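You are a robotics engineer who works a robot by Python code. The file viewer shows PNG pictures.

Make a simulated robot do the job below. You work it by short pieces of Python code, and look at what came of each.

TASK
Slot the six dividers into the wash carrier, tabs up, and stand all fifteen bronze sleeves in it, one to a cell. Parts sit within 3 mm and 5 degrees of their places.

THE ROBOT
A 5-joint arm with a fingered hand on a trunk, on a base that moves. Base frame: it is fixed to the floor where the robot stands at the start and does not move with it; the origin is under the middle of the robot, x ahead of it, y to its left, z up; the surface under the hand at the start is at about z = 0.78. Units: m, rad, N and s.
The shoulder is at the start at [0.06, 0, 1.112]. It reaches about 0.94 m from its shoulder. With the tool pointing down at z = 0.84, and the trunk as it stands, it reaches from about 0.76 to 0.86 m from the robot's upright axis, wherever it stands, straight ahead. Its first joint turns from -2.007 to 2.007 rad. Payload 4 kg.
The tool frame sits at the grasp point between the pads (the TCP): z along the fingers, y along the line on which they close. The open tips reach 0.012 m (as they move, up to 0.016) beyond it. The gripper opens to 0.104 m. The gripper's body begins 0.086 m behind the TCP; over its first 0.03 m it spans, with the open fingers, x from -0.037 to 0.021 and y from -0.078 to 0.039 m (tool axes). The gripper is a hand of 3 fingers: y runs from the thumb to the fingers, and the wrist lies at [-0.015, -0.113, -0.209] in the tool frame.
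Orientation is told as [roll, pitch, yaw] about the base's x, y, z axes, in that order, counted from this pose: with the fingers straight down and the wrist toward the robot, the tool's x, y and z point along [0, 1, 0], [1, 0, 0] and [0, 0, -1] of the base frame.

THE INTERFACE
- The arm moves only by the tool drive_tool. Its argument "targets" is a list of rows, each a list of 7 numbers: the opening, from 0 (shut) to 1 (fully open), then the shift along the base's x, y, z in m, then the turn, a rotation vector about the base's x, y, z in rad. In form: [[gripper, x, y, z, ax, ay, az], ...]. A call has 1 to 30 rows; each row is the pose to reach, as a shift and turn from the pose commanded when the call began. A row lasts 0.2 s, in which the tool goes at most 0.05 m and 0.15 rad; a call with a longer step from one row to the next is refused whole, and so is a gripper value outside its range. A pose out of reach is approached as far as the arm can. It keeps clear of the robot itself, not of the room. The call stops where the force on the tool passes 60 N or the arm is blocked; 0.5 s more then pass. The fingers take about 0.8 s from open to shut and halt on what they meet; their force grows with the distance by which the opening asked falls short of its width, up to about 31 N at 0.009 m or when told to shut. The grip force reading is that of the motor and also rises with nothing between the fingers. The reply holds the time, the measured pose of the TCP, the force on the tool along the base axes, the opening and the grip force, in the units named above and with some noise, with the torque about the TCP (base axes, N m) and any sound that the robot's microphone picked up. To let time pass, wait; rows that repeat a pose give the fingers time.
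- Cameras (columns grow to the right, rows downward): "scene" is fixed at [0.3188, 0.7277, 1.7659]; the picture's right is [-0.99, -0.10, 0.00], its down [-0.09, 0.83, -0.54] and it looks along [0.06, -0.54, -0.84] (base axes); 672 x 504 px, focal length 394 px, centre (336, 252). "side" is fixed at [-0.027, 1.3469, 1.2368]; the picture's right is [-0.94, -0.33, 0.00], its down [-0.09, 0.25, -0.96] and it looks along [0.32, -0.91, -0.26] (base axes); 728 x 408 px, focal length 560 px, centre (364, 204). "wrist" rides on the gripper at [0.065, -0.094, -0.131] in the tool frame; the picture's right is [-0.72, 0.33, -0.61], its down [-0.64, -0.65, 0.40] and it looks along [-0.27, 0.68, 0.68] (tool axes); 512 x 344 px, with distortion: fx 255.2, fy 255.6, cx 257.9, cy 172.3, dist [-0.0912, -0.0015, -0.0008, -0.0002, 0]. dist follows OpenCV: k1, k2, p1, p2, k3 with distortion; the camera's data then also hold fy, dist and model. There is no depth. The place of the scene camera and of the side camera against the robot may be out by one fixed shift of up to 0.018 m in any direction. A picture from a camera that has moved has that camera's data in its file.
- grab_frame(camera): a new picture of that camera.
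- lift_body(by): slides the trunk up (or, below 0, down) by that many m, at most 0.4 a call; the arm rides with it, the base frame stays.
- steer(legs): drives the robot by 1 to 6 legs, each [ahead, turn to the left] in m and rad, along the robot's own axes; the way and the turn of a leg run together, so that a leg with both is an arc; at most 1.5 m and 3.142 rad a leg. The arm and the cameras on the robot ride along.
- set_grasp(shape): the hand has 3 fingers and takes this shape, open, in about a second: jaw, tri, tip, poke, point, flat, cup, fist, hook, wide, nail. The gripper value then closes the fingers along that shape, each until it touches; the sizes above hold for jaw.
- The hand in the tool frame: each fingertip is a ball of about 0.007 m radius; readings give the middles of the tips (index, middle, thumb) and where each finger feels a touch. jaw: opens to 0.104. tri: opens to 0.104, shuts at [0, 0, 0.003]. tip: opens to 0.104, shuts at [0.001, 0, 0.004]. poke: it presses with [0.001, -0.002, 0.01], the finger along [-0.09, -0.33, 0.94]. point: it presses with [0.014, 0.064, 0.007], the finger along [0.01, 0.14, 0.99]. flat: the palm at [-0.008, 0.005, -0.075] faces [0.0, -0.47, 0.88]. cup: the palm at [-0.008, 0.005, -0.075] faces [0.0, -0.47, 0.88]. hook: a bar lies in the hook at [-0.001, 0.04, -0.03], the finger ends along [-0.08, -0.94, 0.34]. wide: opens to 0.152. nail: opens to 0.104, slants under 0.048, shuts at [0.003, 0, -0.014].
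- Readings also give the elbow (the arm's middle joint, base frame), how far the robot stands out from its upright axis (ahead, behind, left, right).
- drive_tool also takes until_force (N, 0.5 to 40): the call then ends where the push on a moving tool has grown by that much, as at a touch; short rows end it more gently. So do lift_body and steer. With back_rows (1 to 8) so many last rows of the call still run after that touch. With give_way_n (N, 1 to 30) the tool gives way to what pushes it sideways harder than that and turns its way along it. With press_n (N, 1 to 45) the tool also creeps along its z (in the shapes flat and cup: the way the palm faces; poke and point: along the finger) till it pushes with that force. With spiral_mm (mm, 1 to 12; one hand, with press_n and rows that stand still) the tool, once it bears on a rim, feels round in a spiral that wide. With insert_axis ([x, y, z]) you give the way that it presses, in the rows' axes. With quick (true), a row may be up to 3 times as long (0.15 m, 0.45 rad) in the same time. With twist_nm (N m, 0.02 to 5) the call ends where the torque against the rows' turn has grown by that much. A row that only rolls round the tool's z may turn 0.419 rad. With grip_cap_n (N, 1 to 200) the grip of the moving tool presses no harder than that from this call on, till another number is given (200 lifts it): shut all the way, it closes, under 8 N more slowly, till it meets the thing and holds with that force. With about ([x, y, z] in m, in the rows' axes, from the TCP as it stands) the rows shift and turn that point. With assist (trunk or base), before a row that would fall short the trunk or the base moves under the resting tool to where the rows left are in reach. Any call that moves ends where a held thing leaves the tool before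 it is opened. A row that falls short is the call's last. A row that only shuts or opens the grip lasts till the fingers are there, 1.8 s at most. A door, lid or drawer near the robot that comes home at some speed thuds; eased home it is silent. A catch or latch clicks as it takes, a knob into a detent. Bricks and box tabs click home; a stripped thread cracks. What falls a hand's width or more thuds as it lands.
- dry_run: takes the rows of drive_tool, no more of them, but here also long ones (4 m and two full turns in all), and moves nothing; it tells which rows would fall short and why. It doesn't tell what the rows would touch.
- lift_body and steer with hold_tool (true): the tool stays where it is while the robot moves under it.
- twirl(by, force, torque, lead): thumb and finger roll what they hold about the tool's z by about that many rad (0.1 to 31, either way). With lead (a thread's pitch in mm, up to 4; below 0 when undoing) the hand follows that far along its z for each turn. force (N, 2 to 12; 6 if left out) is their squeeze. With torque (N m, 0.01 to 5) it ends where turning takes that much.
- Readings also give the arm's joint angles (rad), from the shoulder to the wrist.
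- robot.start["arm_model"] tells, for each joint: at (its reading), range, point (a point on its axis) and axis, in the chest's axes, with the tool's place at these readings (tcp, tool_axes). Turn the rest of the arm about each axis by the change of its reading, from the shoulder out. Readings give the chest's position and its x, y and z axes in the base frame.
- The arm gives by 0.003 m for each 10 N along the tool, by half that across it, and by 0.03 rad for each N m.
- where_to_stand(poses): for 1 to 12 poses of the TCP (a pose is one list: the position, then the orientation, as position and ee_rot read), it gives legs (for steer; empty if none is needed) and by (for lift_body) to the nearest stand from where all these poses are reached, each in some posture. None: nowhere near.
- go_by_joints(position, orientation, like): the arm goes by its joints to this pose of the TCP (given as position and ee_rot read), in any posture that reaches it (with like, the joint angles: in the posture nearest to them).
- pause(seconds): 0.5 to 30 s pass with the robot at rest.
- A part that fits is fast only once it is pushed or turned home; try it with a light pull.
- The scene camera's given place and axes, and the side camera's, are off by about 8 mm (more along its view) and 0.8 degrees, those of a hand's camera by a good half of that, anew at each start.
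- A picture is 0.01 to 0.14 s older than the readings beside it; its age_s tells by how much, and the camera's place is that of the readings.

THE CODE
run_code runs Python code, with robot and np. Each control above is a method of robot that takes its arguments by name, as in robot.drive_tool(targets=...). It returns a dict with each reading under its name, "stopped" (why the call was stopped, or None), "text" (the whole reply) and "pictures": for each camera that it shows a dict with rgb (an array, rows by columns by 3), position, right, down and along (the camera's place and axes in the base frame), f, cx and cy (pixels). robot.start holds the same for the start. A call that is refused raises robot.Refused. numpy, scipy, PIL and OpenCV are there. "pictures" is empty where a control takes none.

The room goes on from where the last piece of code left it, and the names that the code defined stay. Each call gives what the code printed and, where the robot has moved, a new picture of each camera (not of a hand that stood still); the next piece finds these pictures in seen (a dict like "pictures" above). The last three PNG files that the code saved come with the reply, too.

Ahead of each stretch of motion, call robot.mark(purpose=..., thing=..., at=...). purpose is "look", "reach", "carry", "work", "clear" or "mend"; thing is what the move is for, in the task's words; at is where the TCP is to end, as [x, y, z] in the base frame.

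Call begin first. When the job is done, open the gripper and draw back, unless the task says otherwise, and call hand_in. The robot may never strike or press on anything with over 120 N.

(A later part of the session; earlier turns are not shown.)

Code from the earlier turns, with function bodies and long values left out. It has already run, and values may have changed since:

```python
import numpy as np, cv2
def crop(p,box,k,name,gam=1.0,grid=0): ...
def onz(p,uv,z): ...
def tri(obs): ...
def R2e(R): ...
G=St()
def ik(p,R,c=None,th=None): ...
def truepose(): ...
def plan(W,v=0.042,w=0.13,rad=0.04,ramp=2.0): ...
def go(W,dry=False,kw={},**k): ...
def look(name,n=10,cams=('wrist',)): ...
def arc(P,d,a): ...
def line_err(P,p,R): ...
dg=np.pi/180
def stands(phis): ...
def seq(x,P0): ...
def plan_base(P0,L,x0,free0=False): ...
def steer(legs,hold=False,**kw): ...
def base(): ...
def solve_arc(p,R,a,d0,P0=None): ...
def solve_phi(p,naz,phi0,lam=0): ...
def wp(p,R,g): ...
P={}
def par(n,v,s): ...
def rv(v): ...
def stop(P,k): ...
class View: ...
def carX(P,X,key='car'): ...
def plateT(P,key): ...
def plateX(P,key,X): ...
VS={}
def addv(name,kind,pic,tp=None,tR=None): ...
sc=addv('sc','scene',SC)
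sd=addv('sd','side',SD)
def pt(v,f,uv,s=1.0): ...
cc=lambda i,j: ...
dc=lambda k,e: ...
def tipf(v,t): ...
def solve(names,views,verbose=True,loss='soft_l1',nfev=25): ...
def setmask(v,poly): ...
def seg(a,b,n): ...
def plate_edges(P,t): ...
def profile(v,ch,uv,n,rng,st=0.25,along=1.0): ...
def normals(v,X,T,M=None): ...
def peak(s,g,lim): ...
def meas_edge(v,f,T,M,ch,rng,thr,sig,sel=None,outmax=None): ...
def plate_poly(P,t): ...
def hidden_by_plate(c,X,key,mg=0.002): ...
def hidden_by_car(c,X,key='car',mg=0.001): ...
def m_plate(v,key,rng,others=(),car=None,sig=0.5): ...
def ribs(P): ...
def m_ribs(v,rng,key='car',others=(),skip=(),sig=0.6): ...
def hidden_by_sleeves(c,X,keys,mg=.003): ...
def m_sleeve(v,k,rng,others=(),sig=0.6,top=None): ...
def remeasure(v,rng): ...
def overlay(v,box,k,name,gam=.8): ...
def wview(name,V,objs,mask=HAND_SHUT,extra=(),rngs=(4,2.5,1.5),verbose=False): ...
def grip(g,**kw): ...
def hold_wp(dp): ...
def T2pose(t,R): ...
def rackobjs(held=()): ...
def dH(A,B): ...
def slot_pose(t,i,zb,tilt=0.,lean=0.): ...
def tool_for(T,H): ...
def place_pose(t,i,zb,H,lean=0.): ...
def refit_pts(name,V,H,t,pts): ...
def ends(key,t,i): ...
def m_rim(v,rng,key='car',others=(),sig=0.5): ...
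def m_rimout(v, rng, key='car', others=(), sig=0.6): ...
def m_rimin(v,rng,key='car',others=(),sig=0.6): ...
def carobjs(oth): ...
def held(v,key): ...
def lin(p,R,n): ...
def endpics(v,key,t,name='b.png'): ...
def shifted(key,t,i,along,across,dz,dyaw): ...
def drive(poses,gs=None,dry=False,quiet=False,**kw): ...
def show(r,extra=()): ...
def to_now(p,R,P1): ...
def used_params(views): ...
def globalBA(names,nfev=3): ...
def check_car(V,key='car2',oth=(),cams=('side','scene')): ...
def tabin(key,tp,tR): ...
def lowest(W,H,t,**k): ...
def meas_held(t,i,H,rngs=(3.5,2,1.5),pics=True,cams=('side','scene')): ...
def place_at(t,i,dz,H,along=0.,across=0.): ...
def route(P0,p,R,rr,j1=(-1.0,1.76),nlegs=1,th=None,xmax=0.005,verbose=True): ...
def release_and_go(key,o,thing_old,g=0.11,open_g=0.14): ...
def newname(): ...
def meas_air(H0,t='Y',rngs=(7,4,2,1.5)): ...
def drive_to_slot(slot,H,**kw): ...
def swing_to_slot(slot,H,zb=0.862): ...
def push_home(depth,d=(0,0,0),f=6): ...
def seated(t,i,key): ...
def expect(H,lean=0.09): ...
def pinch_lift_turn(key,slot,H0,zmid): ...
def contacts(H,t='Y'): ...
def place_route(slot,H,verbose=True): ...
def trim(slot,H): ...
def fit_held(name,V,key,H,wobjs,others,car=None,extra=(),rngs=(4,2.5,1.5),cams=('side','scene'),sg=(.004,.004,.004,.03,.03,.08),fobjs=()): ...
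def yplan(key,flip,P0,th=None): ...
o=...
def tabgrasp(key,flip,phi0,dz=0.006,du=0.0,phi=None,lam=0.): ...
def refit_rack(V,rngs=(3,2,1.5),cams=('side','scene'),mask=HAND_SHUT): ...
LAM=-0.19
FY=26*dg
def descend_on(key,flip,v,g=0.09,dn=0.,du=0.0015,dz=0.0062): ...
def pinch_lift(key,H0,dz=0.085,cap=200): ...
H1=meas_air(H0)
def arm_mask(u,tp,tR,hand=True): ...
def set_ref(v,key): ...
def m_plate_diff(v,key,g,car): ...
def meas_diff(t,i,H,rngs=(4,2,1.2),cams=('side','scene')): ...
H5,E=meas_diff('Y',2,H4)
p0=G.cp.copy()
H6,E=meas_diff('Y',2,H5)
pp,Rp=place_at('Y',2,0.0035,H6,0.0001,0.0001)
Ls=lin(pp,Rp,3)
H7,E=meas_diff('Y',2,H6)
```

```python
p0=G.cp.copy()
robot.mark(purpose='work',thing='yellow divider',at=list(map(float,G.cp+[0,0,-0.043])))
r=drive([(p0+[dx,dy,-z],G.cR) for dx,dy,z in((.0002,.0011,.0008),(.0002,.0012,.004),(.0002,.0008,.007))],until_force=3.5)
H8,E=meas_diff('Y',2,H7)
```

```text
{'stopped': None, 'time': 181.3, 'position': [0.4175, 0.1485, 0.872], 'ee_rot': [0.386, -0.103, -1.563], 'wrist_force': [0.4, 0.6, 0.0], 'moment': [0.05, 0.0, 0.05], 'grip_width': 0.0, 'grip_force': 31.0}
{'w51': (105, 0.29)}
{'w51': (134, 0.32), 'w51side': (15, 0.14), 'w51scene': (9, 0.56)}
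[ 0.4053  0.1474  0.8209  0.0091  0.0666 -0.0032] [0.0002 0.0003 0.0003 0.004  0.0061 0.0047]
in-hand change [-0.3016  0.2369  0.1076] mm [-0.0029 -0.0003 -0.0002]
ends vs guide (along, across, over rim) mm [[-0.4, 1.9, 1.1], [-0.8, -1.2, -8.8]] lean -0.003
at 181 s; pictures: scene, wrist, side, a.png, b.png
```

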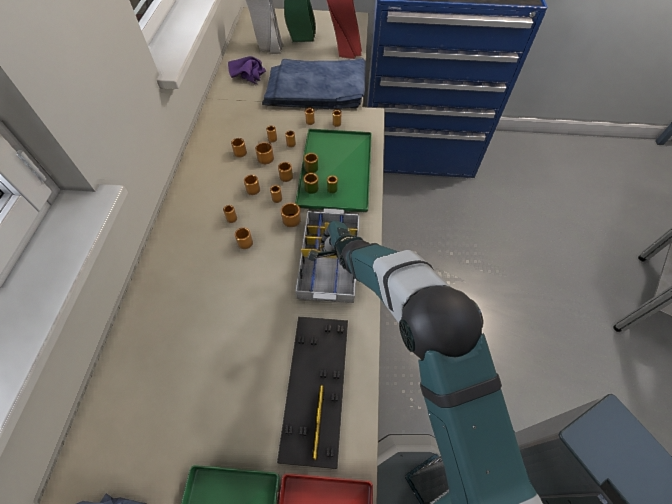

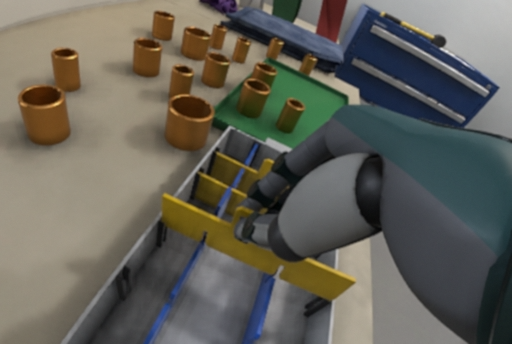

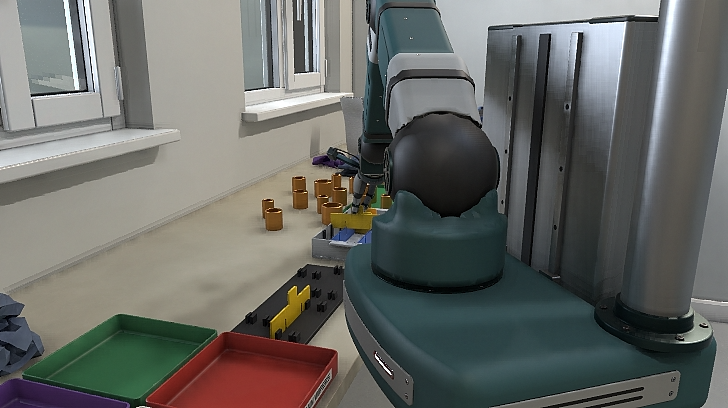

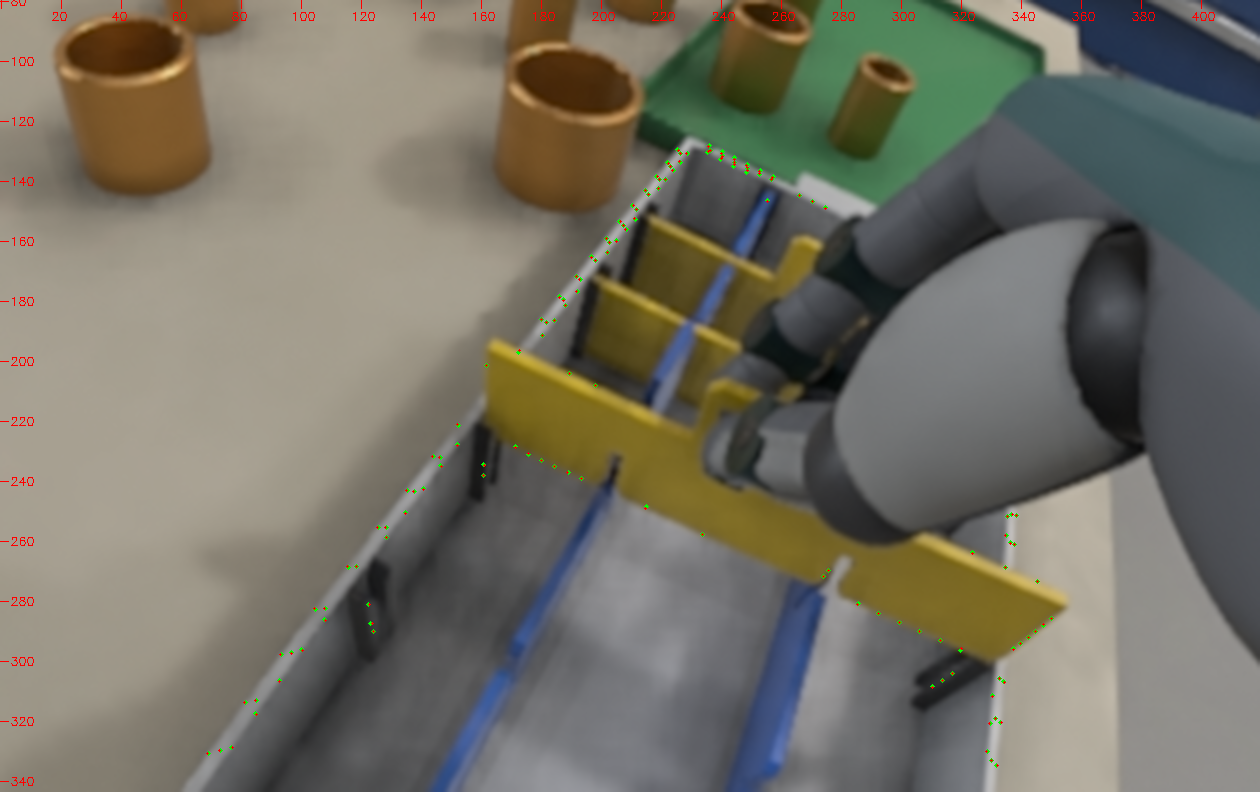

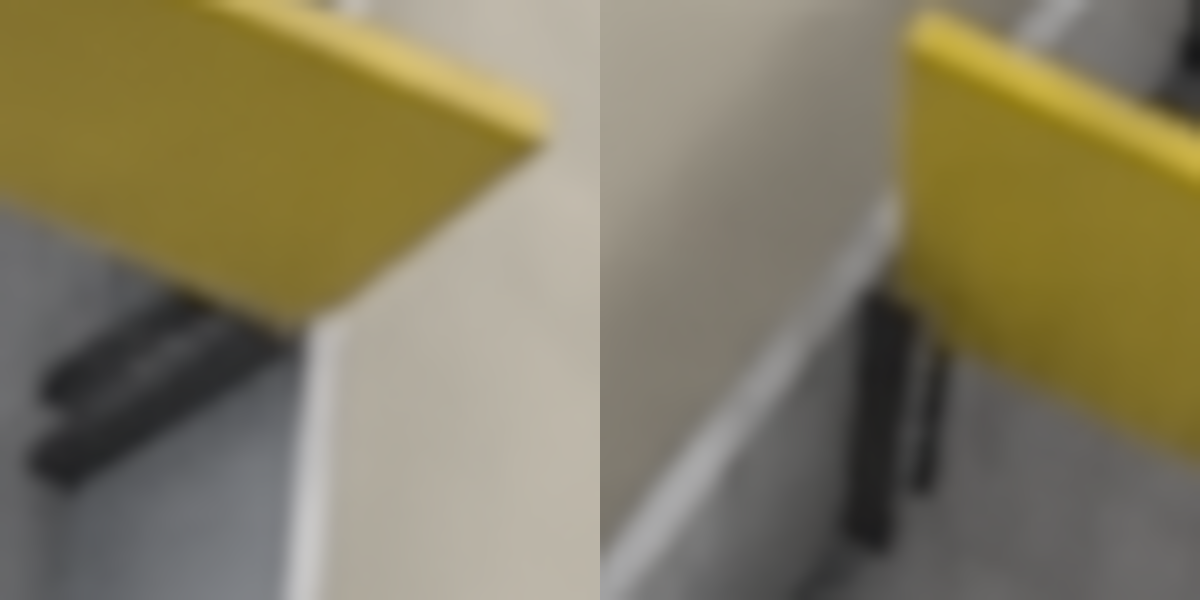

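```python
p0=G.cp.copy()
r=drive([(p0+[dx,dy,-z],G.cR) for dx,dy,z in((.0008,-.0013,.0003),(.0009,-.0015,.003),(.0008,-.0015,.007))],until_force=4)
H9,E=meas_diff('Y',2,H8)
```

```text
{'stopped': None, 'time': 182.4, 'position': [0.4176, 0.147, 0.8643], 'ee_rot': [0.386, -0.103, -1.563], 'wrist_force': [-2.0, 1.6, -0.3], 'moment': [0.03, 0.05, 0.01], 'grip_width': 0.0, 'grip_force': 31.0}
{'w52': (112, 0.26)}
{'w52': (139, 0.31), 'w52side': (14, 0.84), 'w52scene': (8, 0.66)}
[0.4052 0.146  0.8139 0.0329 0.0677 0.0252] [0.0002 0.0003 0.0003 0.0041 0.0064 0.005 ]
in-hand change [-0.4154 -0.854  -0.2513] mm [ 0.0338  0.0013 -0.0102]
ends vs guide (along, across, over rim) mm [[-0.5, -1.3, -5.9], [-0.8, -0.9, -15.9]] lean 0.025
at 182 s; pictures: scene, wrist, side, a.png, b.png
```

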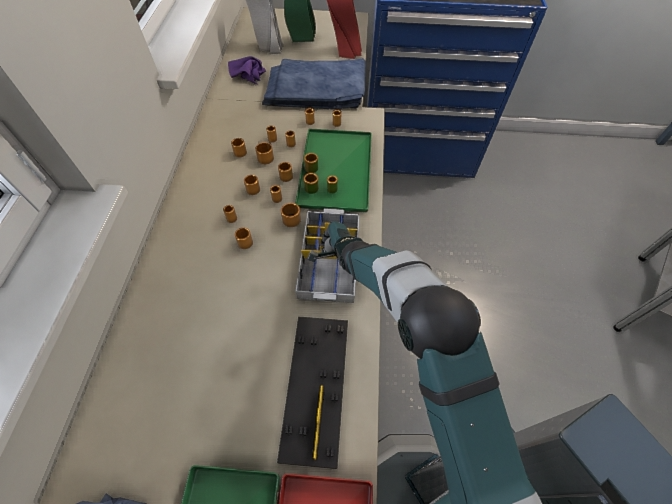

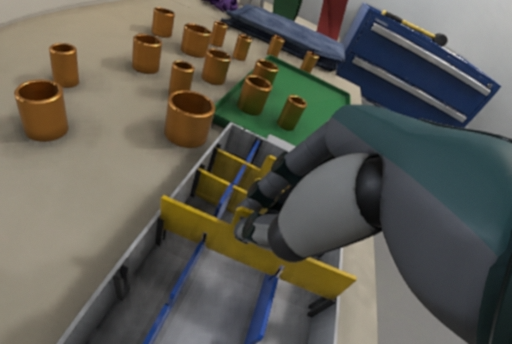

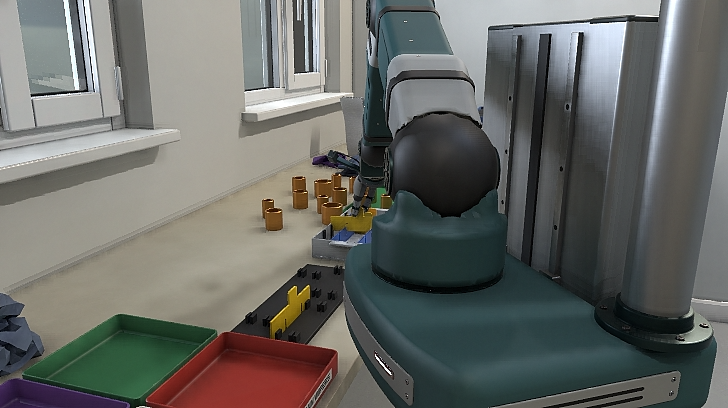

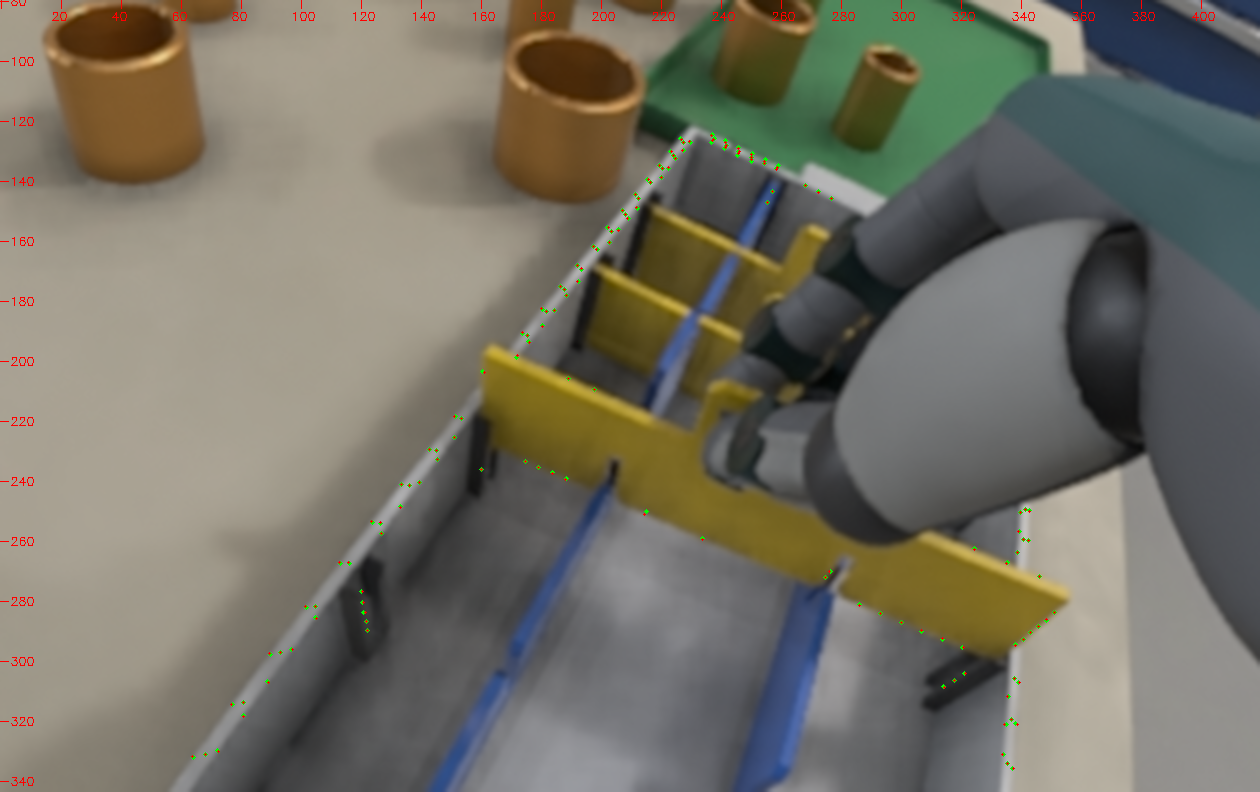

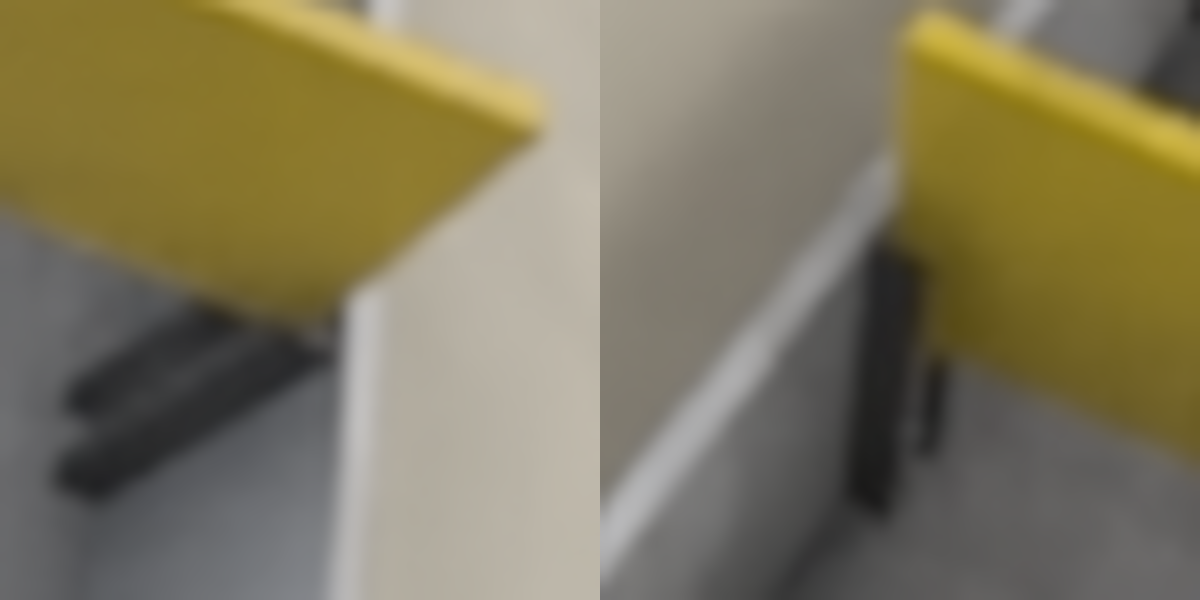

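```python
import inspect
V=look('now',4,('wrist','side','scene'))
from PIL import Image
Image.fromarray(V['scene']['rgb'].astype(np.uint8)).resize((1344,1008),Image.LANCZOS).save('a.png')
Image.fromarray(V['wrist']['rgb'].astype(np.uint8)).resize((1024,688),Image.LANCZOS).save('b.png')
Image.fromarray(V['side']['rgb'].astype(np.uint8)).resize((1456,816),Image.LANCZOS).save('c.png')
```

```text
at 182 s; pictures: a.png, b.png, c.png
```

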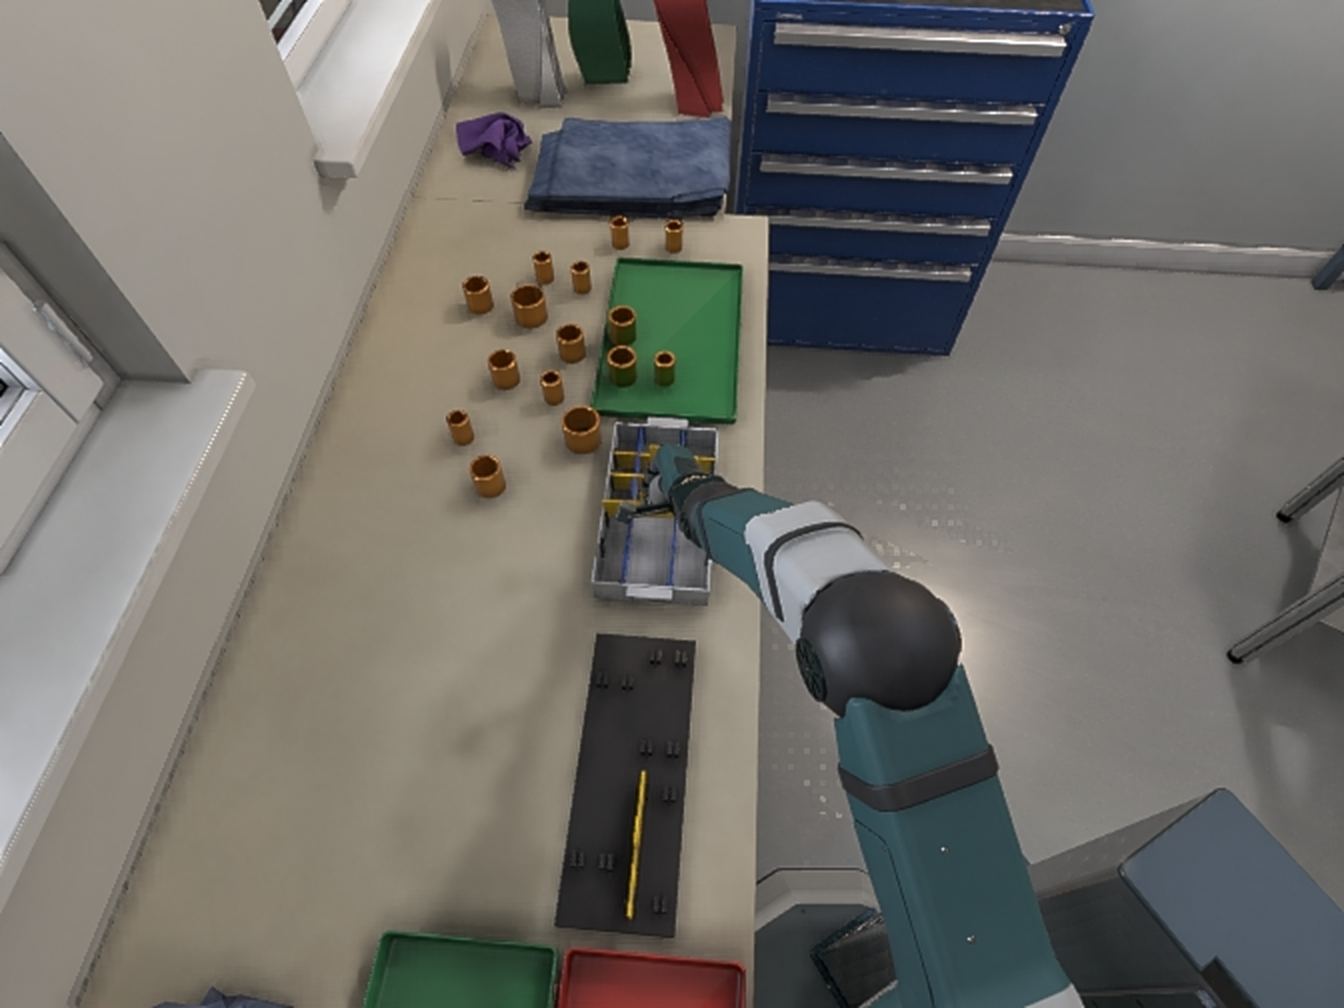

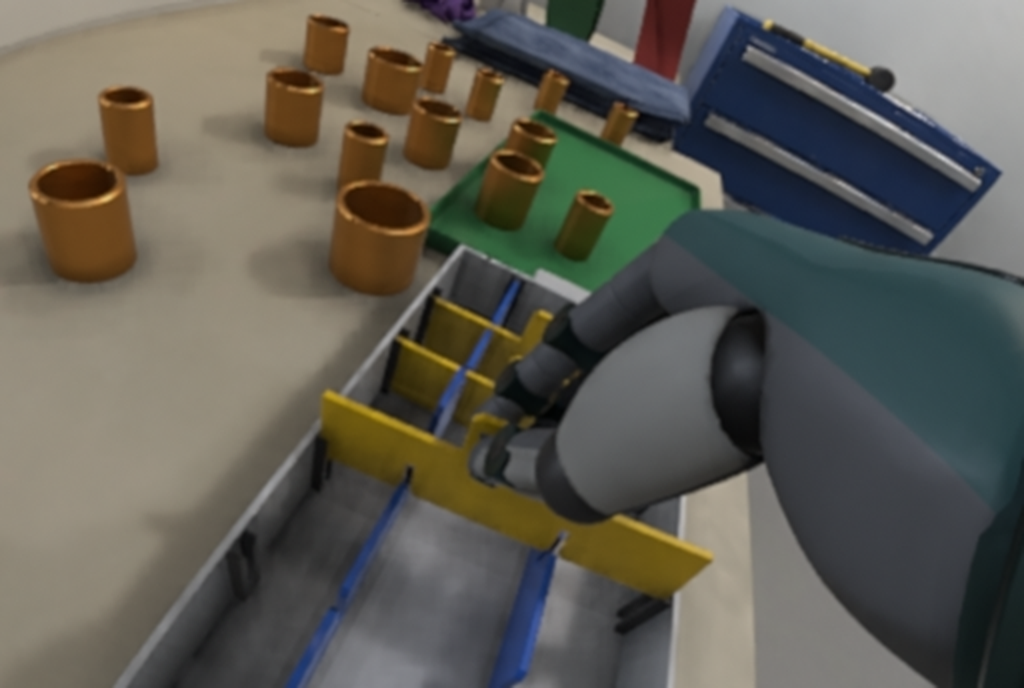

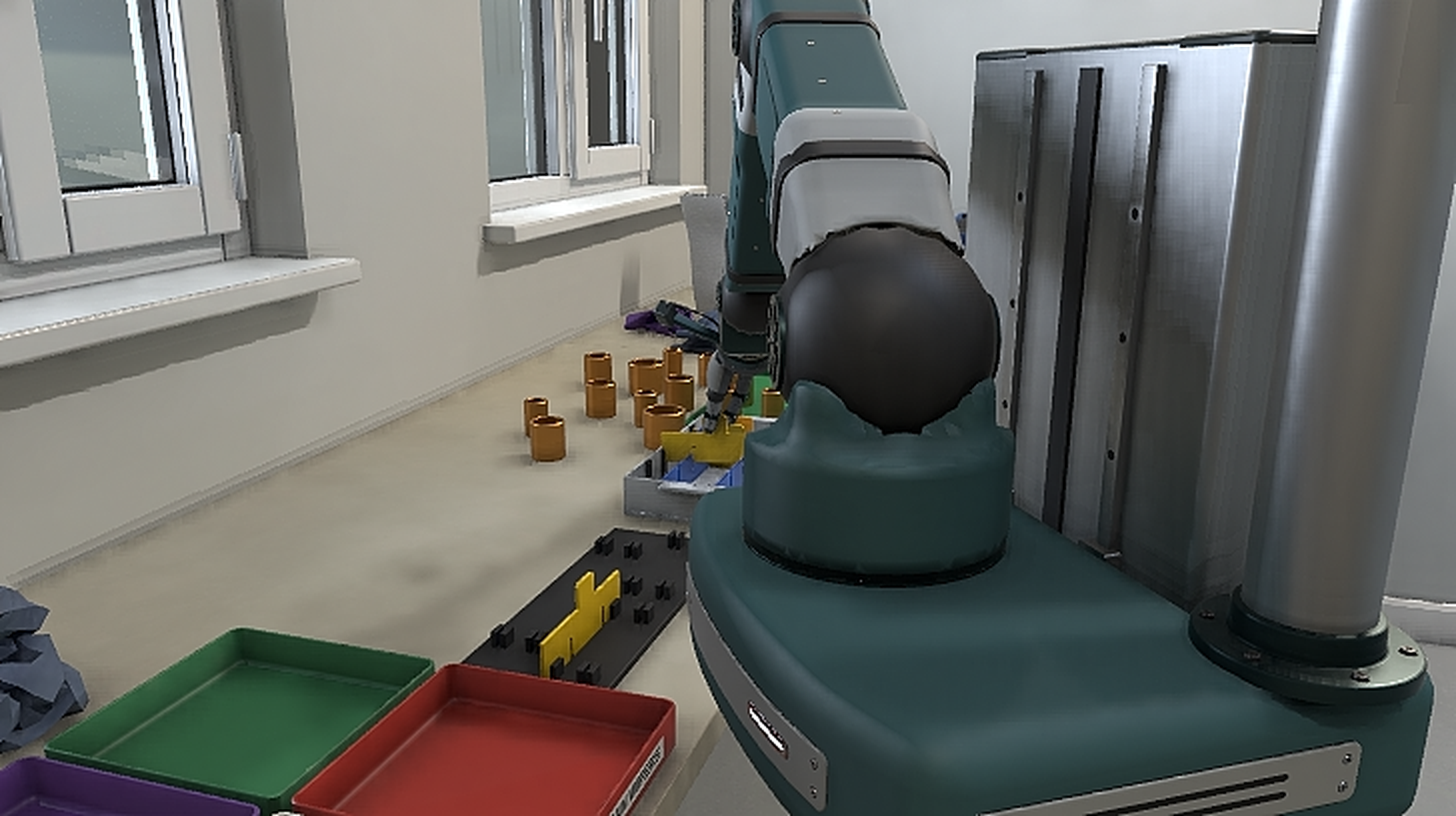

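```python
print(G.cp,truepose()[0])
robot.mark(purpose='carry',thing='yellow divider',at=[0.414,0.148,0.838])
p0=G.cp.copy()
r=drive([(p0+np.array(d)/1000,G.cR) for d in [(-0.6,0.4,-2),(-1.2,0.8,-4.5),(-1.7,1.0,-7),(-2.1,1.0,-10)]],until_force=7)
print(p0-G.cp)
H10,E=meas_held('Y',2,H9); contacts(H10)
```

```text
[0.4182 0.1467 0.8648] [0.4183 0.1474 0.8646]
{'stopped': None, 'time': 183.6, 'position': [0.4168, 0.1486, 0.8549], 'ee_rot': [0.386, -0.105, -1.563], 'wrist_force': [-0.5, -0.1, 0.6], 'moment': [-0.01, -0.03, 0.02], 'grip_width': 0.0, 'grip_force': 30.9}
[ 0.0021 -0.001   0.01  ]
{'w53': (114, 0.3)}
{'w53': (141, 0.27), 'w53side': (13, 0.92), 'w53scene': (8, 1.39)}
Yh53 [ 0.4051  0.1457  0.8041  0.0246  0.057  -0.0071] sd [0.0002 0.0003 0.0003 0.0038 0.0055 0.0067] view [-0.0007  0.0005  0.0008  0.0027  0.0003 -0.0015]
in-hand change [0.6034 1.1173 0.5275] mm [-0.0312  0.0101 -0.0051]
ends vs guide (along, across, over rim) mm [[-0.7, -1.0, -16.5], [-0.9, -1.8, -24.9]] lean -0.007
touch: from tab centre, off plane, below top (mm) [[9.5, -1.7, 5.6], [-6.6, -0.3, 13.4], [3.5, 3.3, 8.5]]
at 184 s; pictures: scene, wrist, side, a.png, b.png
```

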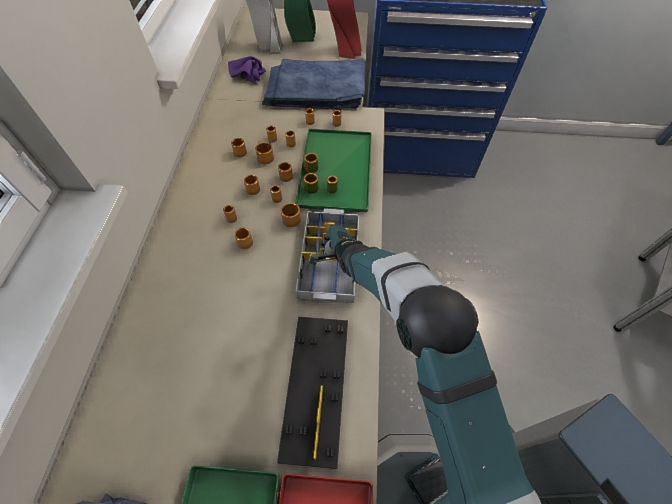

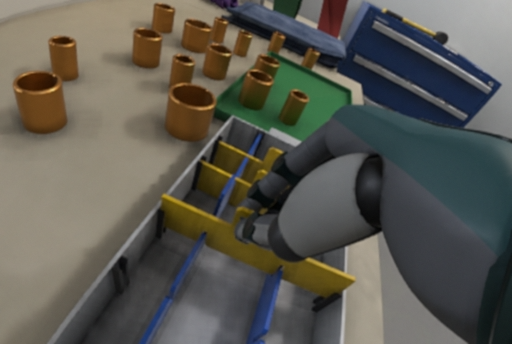

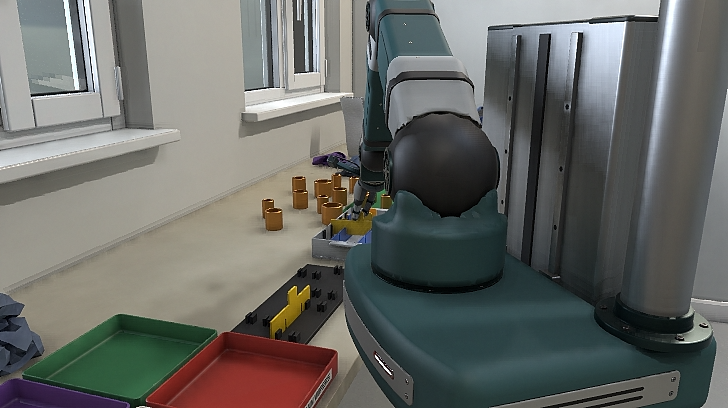

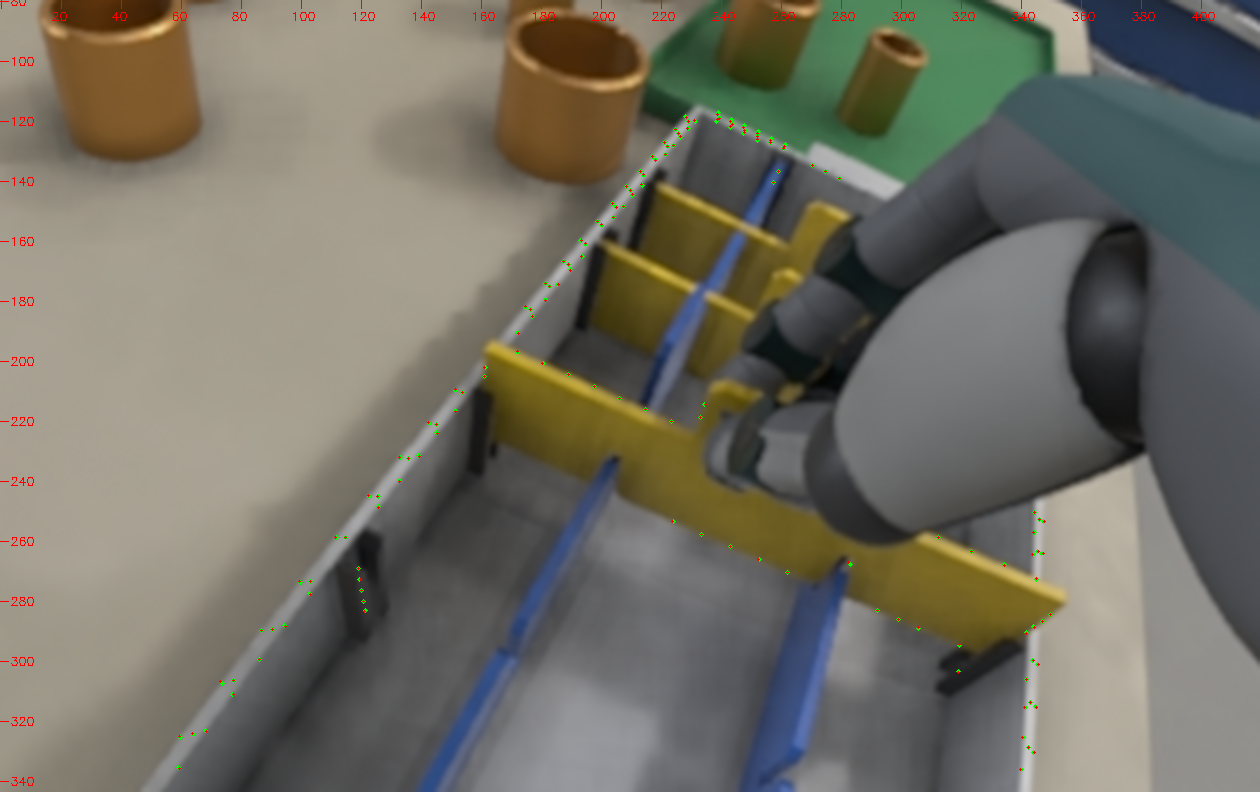

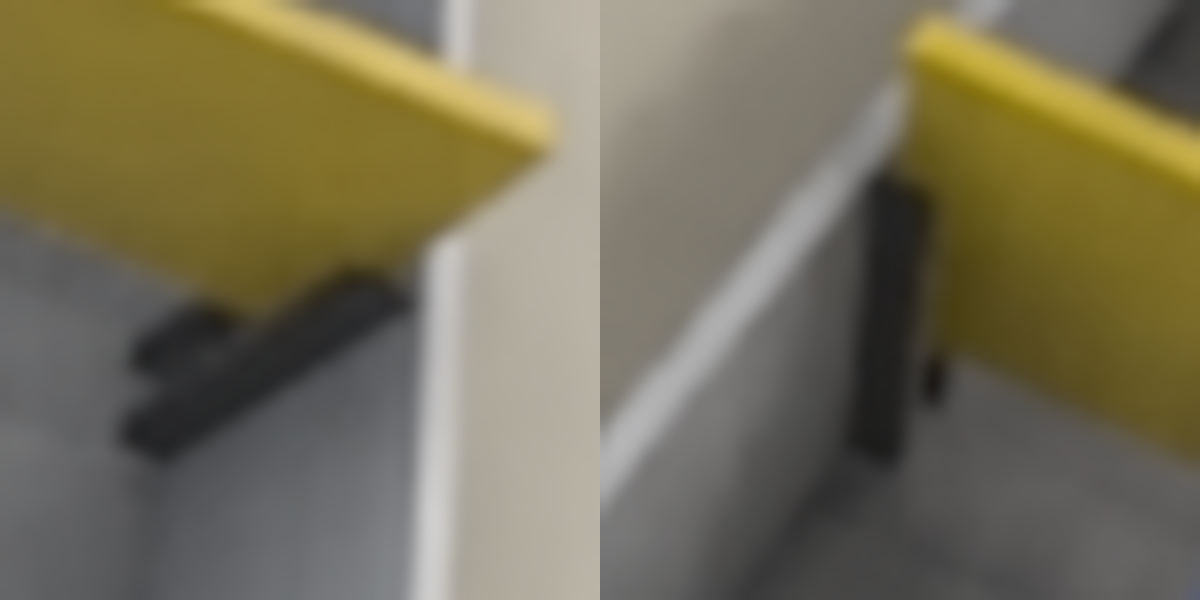

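```python
robot.mark(purpose='work',thing='yellow divider',at=[0.4145,0.148,0.836])
V=push_home(0.0207,(-0.0018,0.0002,0),f=7); print(G.r['touch'])
H11,E=meas_held('Y',2,H10); contacts(H11)
```

```text
{'stopped': 'stopped in row 6: the force on the tool changed by as much as was aske', 'time': 185.6, 'position': [0.4147, 0.1481, 0.8364], 'ee_rot': [0.389, -0.111, -1.564], 'wrist_force': [-1.4, 0.0, 3.1], 'moment': [0.05, -0.07, 0.01], 'grip_width': 0.0, 'grip_force': 31.0}
went [ 0.0005 -0.0001  0.0184] depth now 0.03907134737781959
[[0.0046, 0.0018, 0.0027], [-0.0127, 0.001, 0.0025], [-0.0013, -0.002, 0.0031]]
{'w54': (125, 0.3)}
{'w54': (137, 0.27), 'w54side': (4, 0.96), 'w54scene': (8, 0.84)}
Yh54 [ 0.4039  0.1463  0.7878 -0.0074  0.0503 -0.0409] sd [0.0009 0.0023 0.0012 0.0138 0.0182 0.0602] view [-0.0009 -0.0001  0.0001  0.0025  0.0003 -0.0028]
in-hand change [ 0.8955 -0.5728 -1.8719] mm [-0.0376  0.0015  0.0163]
ends vs guide (along, across, over rim) mm [[-1.8, 2.0, -33.3], [-2.1, -3.5, -40.8]] lean -0.041
touch: from tab centre, off plane, below top (mm) [[8.7, -2.3, 7.6], [-7.0, -2.2, 14.9], [3.5, 1.2, 10.8]]
at 186 s; pictures: scene, wrist, side, a.png, b.png
```

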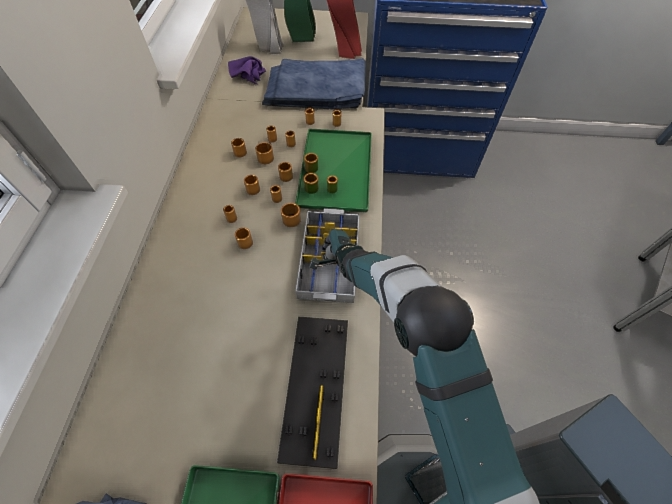

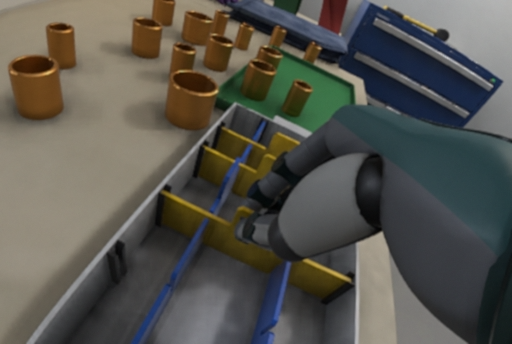

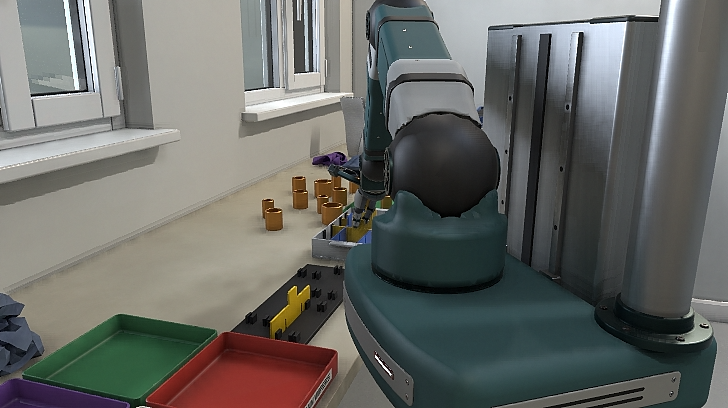

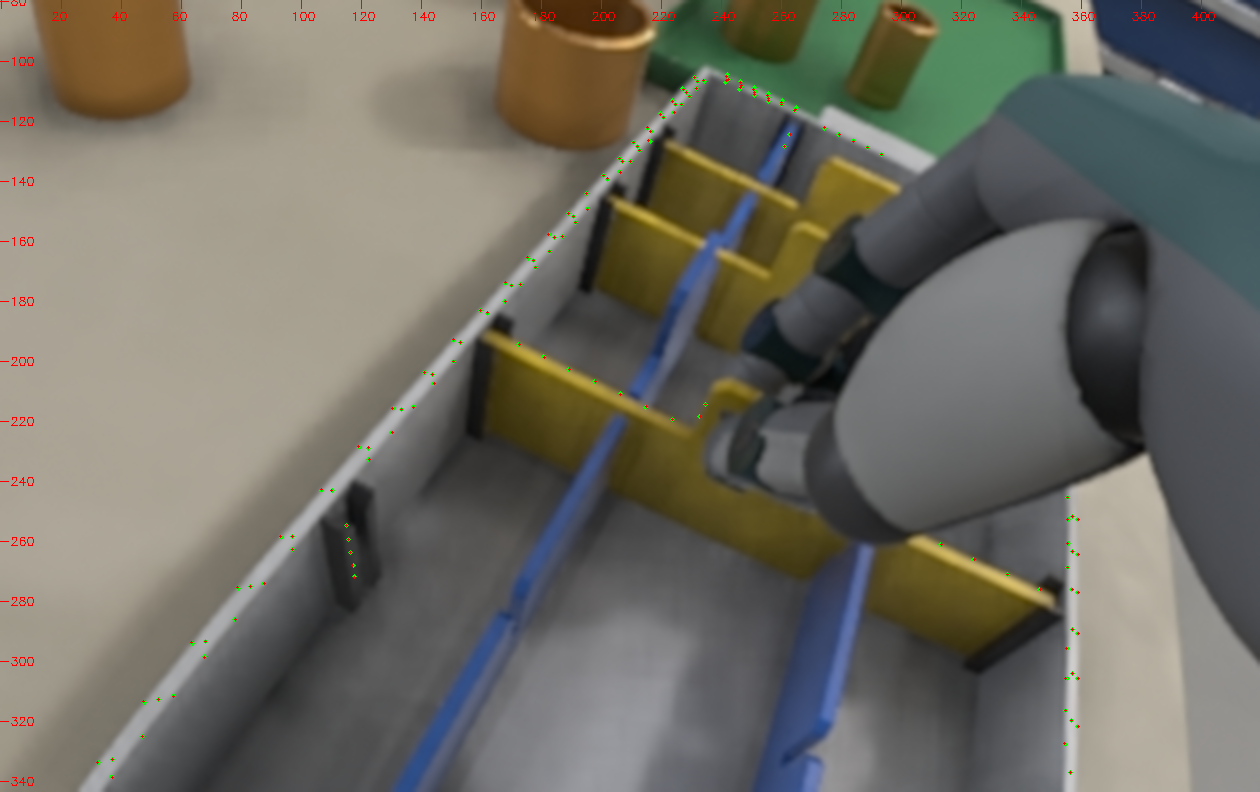

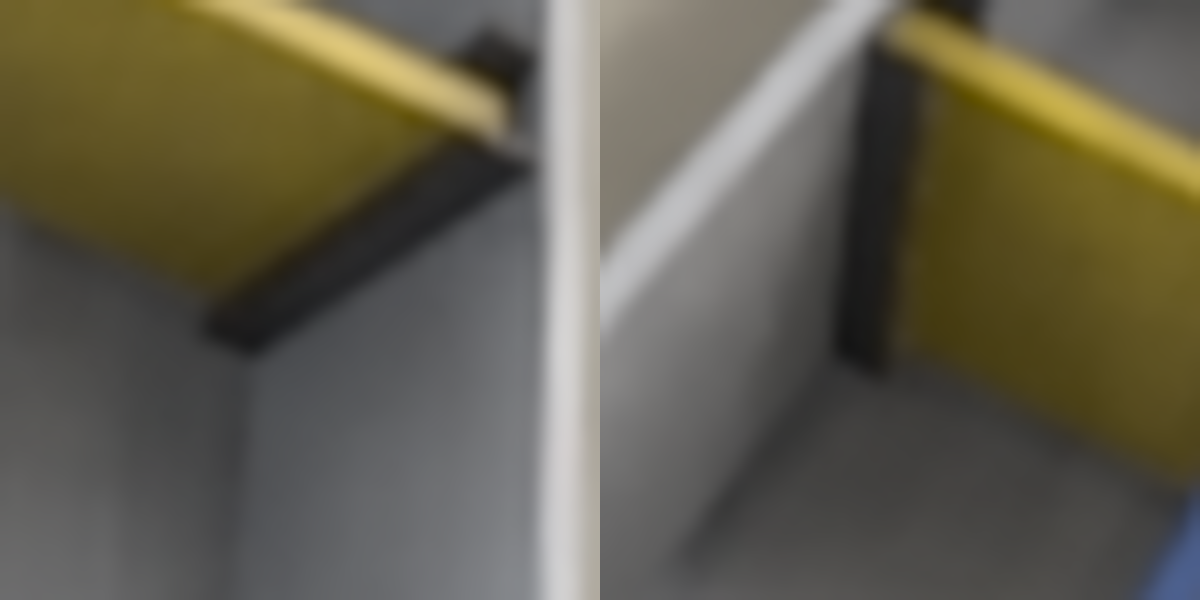

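```python
par('Y2t',T2pose(*slot_pose('Y',2,0.785)),[.001,.001,.003,.005,.01,.03])
v=G.vs[0]; a=crop(v.pic,(140,160,380,320),5,None,gam=.8)
L,Hh,T,tc,tw,th=P['Y']; print(P['Y'])
for yy in (-T/2,T/2):
    X=plateX(P,'Y2t',[[u,yy,Hh] for u in np.linspace(-L/2,L/2,25)]+[[u,yy,0] for u in np.linspace(-L/2,L/2,25)]*(yy>0)+[[tc+u,yy,Hh+th] for u in np.linspace(-tw/2,tw/2,5)])
    for u in v.proj(P,X): cv2.circle(a,tuple(((u-[140,160]+.5)*5).astype(int).tolist()),2,(255,0,0),-1)
Image.fromarray(a).save('a.png')
print(FY/dg,LAM,base())
def yplan(key,flip,P0,th=None,nlegs=1,xmax=-0.02):
    pg,Rg,_=tabgrasp(key,flip,0,dz=0.005,du=0.0015,phi=FY,lam=LAM)
    l1,P1=route(P0,pg,Rg,(0.45,0.63) if flip else (0.31,0.45),nlegs=nlegs,th=th,j1=(-1,1.85),xmax=xmax)
    return pg,Rg,l1,P1
o=yplan('Y3r',1,base()); print(o[0],R2e(o[1]),P['Y3r'])
if o[2] is not None:
    print(ik(o[0],o[1],np.r_[o[3][:2],G.c[2]],o[3][2]))
    t_,R_=plateT(P,'Y3r'); H0=(o[1].T@(t_-o[0]),o[1].T@R_)
    pp,Rp=tool_for(slot_pose('Y',3,0.83),expect(H0,0.0)); print(pp,R2e(Rp))
    route(o[3],pp,Rp,(0.4,0.615),nlegs=1,j1=(-1,1.82),xmax=0.055)
    route(o[3],pp,Rp,(0.4,0.615),nlegs=2,j1=(-1,1.82),xmax=0.055)
```

```text
[0.1486 0.0348 0.0039 0.006  0.0295 0.0222]
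Traceback (most recent call last):
  File "code87", line 5, in <module>
    X=plateX(P,'Y2t',[[u,yy,Hh] for u in np.linspace(-L/2,L/2,25)]+[[u,yy,0] for u in np.linspace(-L/2,L/2,25)]*(yy>0)+[[tc+u,yy,Hh+th] for u in np.linspace(-tw/2,tw/2,5)])
                                                                   ~~~~~~~~~~~~~~~~~~~~~~~~~~~~~~~~~~~~~~~~~~~~^^~~~~~
TypeError: can't multiply sequence by non-int of type 'numpy.bool'
at 186 s; pictures: none, as the robot has not moved
```

```python
for yy in (-T/2,T/2):
    X=plateX(P,'Y2t',[[u,yy,Hh] for u in np.linspace(-L/2,L/2,25)]+[[u,yy,0] for u in np.linspace(-L/2,L/2,25)]*int(yy>0)+[[tc+u,yy,Hh+th] for u in np.linspace(-tw/2,tw/2,5)])
    for u in v.proj(P,X): cv2.circle(a,tuple(((u-[140,160]+.5)*5).astype(int).tolist()),2,(255,0,0),-1)
Image.fromarray(a).save('a.png')
print(FY/dg,LAM,base())
def yplan(key,flip,P0,th=None,nlegs=1,xmax=-0.02):
    pg,Rg,_=tabgrasp(key,flip,0,dz=0.005,du=0.0015,phi=FY,lam=LAM)
    l1,P1=route(P0,pg,Rg,(0.45,0.63) if flip else (0.31,0.45),nlegs=nlegs,th=th,j1=(-1,1.85),xmax=xmax)
    return pg,Rg,l1,P1
o=yplan('Y3r',1,base()); print(o[0],R2e(o[1]),P['Y3r'])
if o[2] is not None:
    print(ik(o[0],o[1],np.r_[o[3][:2],G.c[2]],o[3][2]))
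    t_,R_=plateT(P,'Y3r'); H0=(o[1].T@(t_-o[0]),o[1].T@R_)
    pp,Rp=tool_for(slot_pose('Y',3,0.83),expect(H0,0.0)); print(pp,R2e(Rp))
    route(o[3],pp,Rp,(0.4,0.615),nlegs=1,j1=(-1,1.82),xmax=0.055)
    route(o[3],pp,Rp,(0.4,0.615),nlegs=2,j1=(-1,1.82),xmax=0.055)
```

```text
26.0 -0.19 [0.0435 0.7512 0.6365]
legs [[-0.465, 1.669]] -> [0.0024 0.3407] 132.1 [-0.      0.63    1.8315] cost 0.683
[0.3796 0.5639 0.8387] [ 0.4538 -0.19   -3.1168] [ 0.3789  0.5716  0.     -1.546  -0.0001 -0.0029]
(array([ 1.8315,  1.226 ,  1.031 ,  1.8228, -2.5785]), np.float64(0.6406310106937806), np.float64(-5.9730097644934e-08))
[0.412  0.1986 0.8819] [ 0.4537 -0.1871 -1.5408]
legs [[0.443, -1.61]] -> [0.0303 0.7369] 39.9 [-0.      0.4898  1.7865] cost 0.656
legs [[0.08, -0.51], [0.308, -1.067]] -> [0.055  0.6904] 41.8 [0.     0.4391 1.82  ] cost 0.617
at 186 s; pictures: a.png
```

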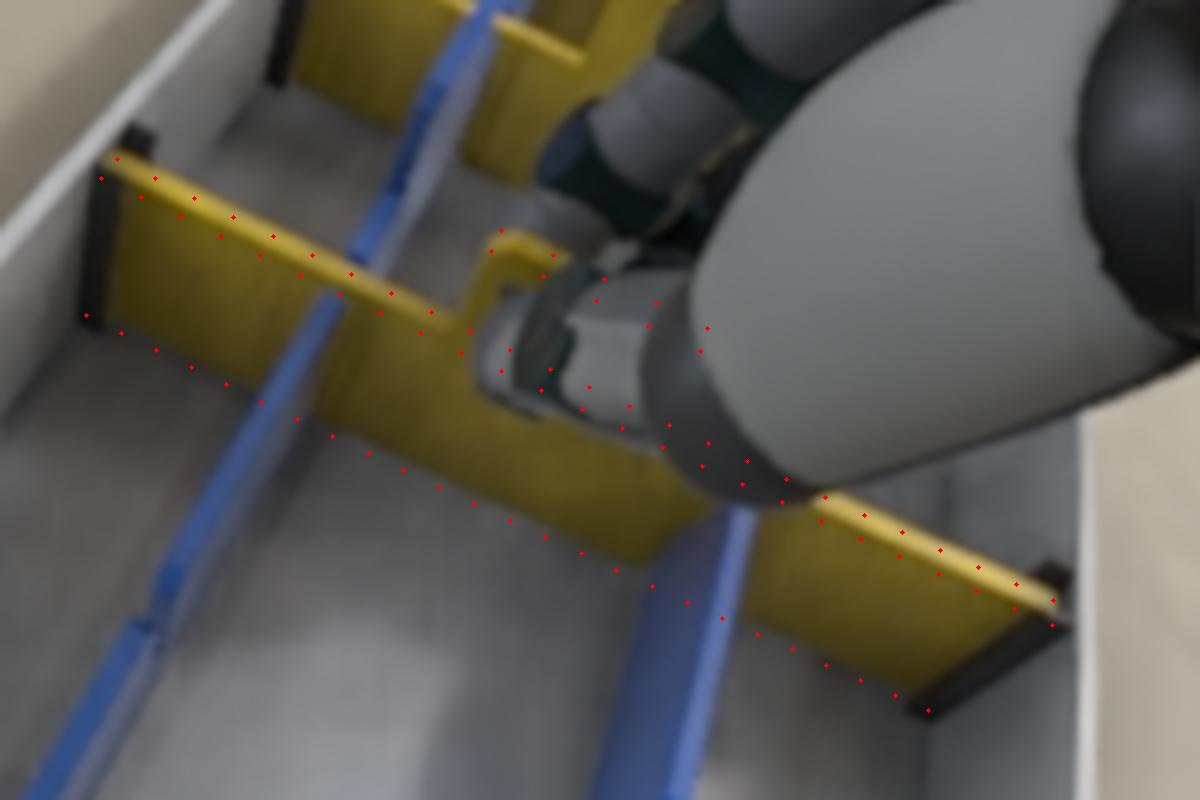

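```python
print(G.r['text'][:1500])
last=None
for L_ in G.log:
    if 'chest position' in L_:
        A=np.array(L_['chest axes']); b=(round(L_['chest position'][0],2),round(L_['chest position'][1],2),round(np.arctan2(A[0][1],A[0][0])/dg))
        if b!=last: print(L_['time'],b,L_['chest position'][2]); last=b
```

```text
time: 185.6
position: [0.4147, 0.1481, 0.8364]
ee_rot: [0.389, -0.111, -1.564]
wrist_force: [-1.4, 0.0, 3.1]
moment: [0.05, -0.07, 0.01]
grip_width: 0.0
grip_force: 31.0
shape: jaw
fingertips: [[0.0056, 0.0058, 0.0027], [-0.0134, 0.0059, 0.0033], [-0.0008, -0.0059, 0.0024]]
touch: [[0.0046, 0.0018, 0.0027], [-0.0127, 0.001, 0.0025], [-0.0013, -0.002, 0.0031]]
joint angles: [1.782, 0.995, 0.0, 1.475, 0.0, -0.168, 0.529]
elbow: [0.216, 0.5095, 1.2667]
joints allow a turn about the tool's z of: [0.0, 0.0]
trunk travel left (down, up): [-0.625, 0.365]
robot x, y, heading: [0.0448, 0.7516, 0.633]
stands out: [0.286, 0.286, 0.326, 0.732]
chest position: [0.0435, 0.7512, 1.1116]
chest axes: [[0.8042, 0.5944, 0.0001], [-0.5944, 0.8042, -0.0002], [-0.0002, 0.0001, 1.0]]
stopped in row 6: the force on the tool changed by as much as was asked; the commanded pose now lies on the row's line, as far along as the tool got
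0.0 (-0.0, 0.0, 0) 1.1124
16.6 (-0.0, 0.0, 95) 1.1124
19.1 (-0.04, 0.34, 98) 1.1121
29.2 (-0.0, -0.02, 92) 1.1114
30.9 (-0.0, -0.07, 92) 1.112
51.1 (-0.02, 0.34, 93) 1.113
70.0 (-0.07, -0.09, 74) 1.1114
80.3 (-0.04, 0.05, 85) 1.1119
91.2 (0.01, 0.64, 39) 1.112
111.3 (-0.04, 0.14, 129) 1.1118
135.9 (0.05, 0.72, 33) 1.1123
137.0 (0.08, 0.73, 33) 1.1126
156.1 (-0.05, 0.21, 119) 1.1123
161.8 (-0.08, 0.26, 119) 1.1119
171.4 (0.02, 0.73, 36) 1.1122
175.4 (0.04, 0.75, 37) 1.1116
177.1 (0.04, 0.75, 36) 1.1116
at 186 s; pictures: none, as the robot has not moved
```

```python
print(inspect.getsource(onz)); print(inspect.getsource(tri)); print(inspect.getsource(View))
sc,sd=VS['sc'].d(),VS['sd'].d()
try:
    X=tri([(sc,(561,435)),(sd,(488.5,26))]); print(X)
except Exception as e: print(e)
```

```text
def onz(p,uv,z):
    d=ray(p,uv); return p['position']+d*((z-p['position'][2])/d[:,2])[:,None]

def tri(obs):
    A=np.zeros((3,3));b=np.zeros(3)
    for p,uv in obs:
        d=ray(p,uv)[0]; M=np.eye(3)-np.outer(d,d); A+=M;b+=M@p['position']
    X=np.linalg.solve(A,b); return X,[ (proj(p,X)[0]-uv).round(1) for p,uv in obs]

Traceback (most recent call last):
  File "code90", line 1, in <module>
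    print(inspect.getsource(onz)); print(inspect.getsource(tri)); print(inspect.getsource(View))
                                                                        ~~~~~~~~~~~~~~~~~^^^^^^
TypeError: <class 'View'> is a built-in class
at 186 s; pictures: none, as the robot has not moved
```

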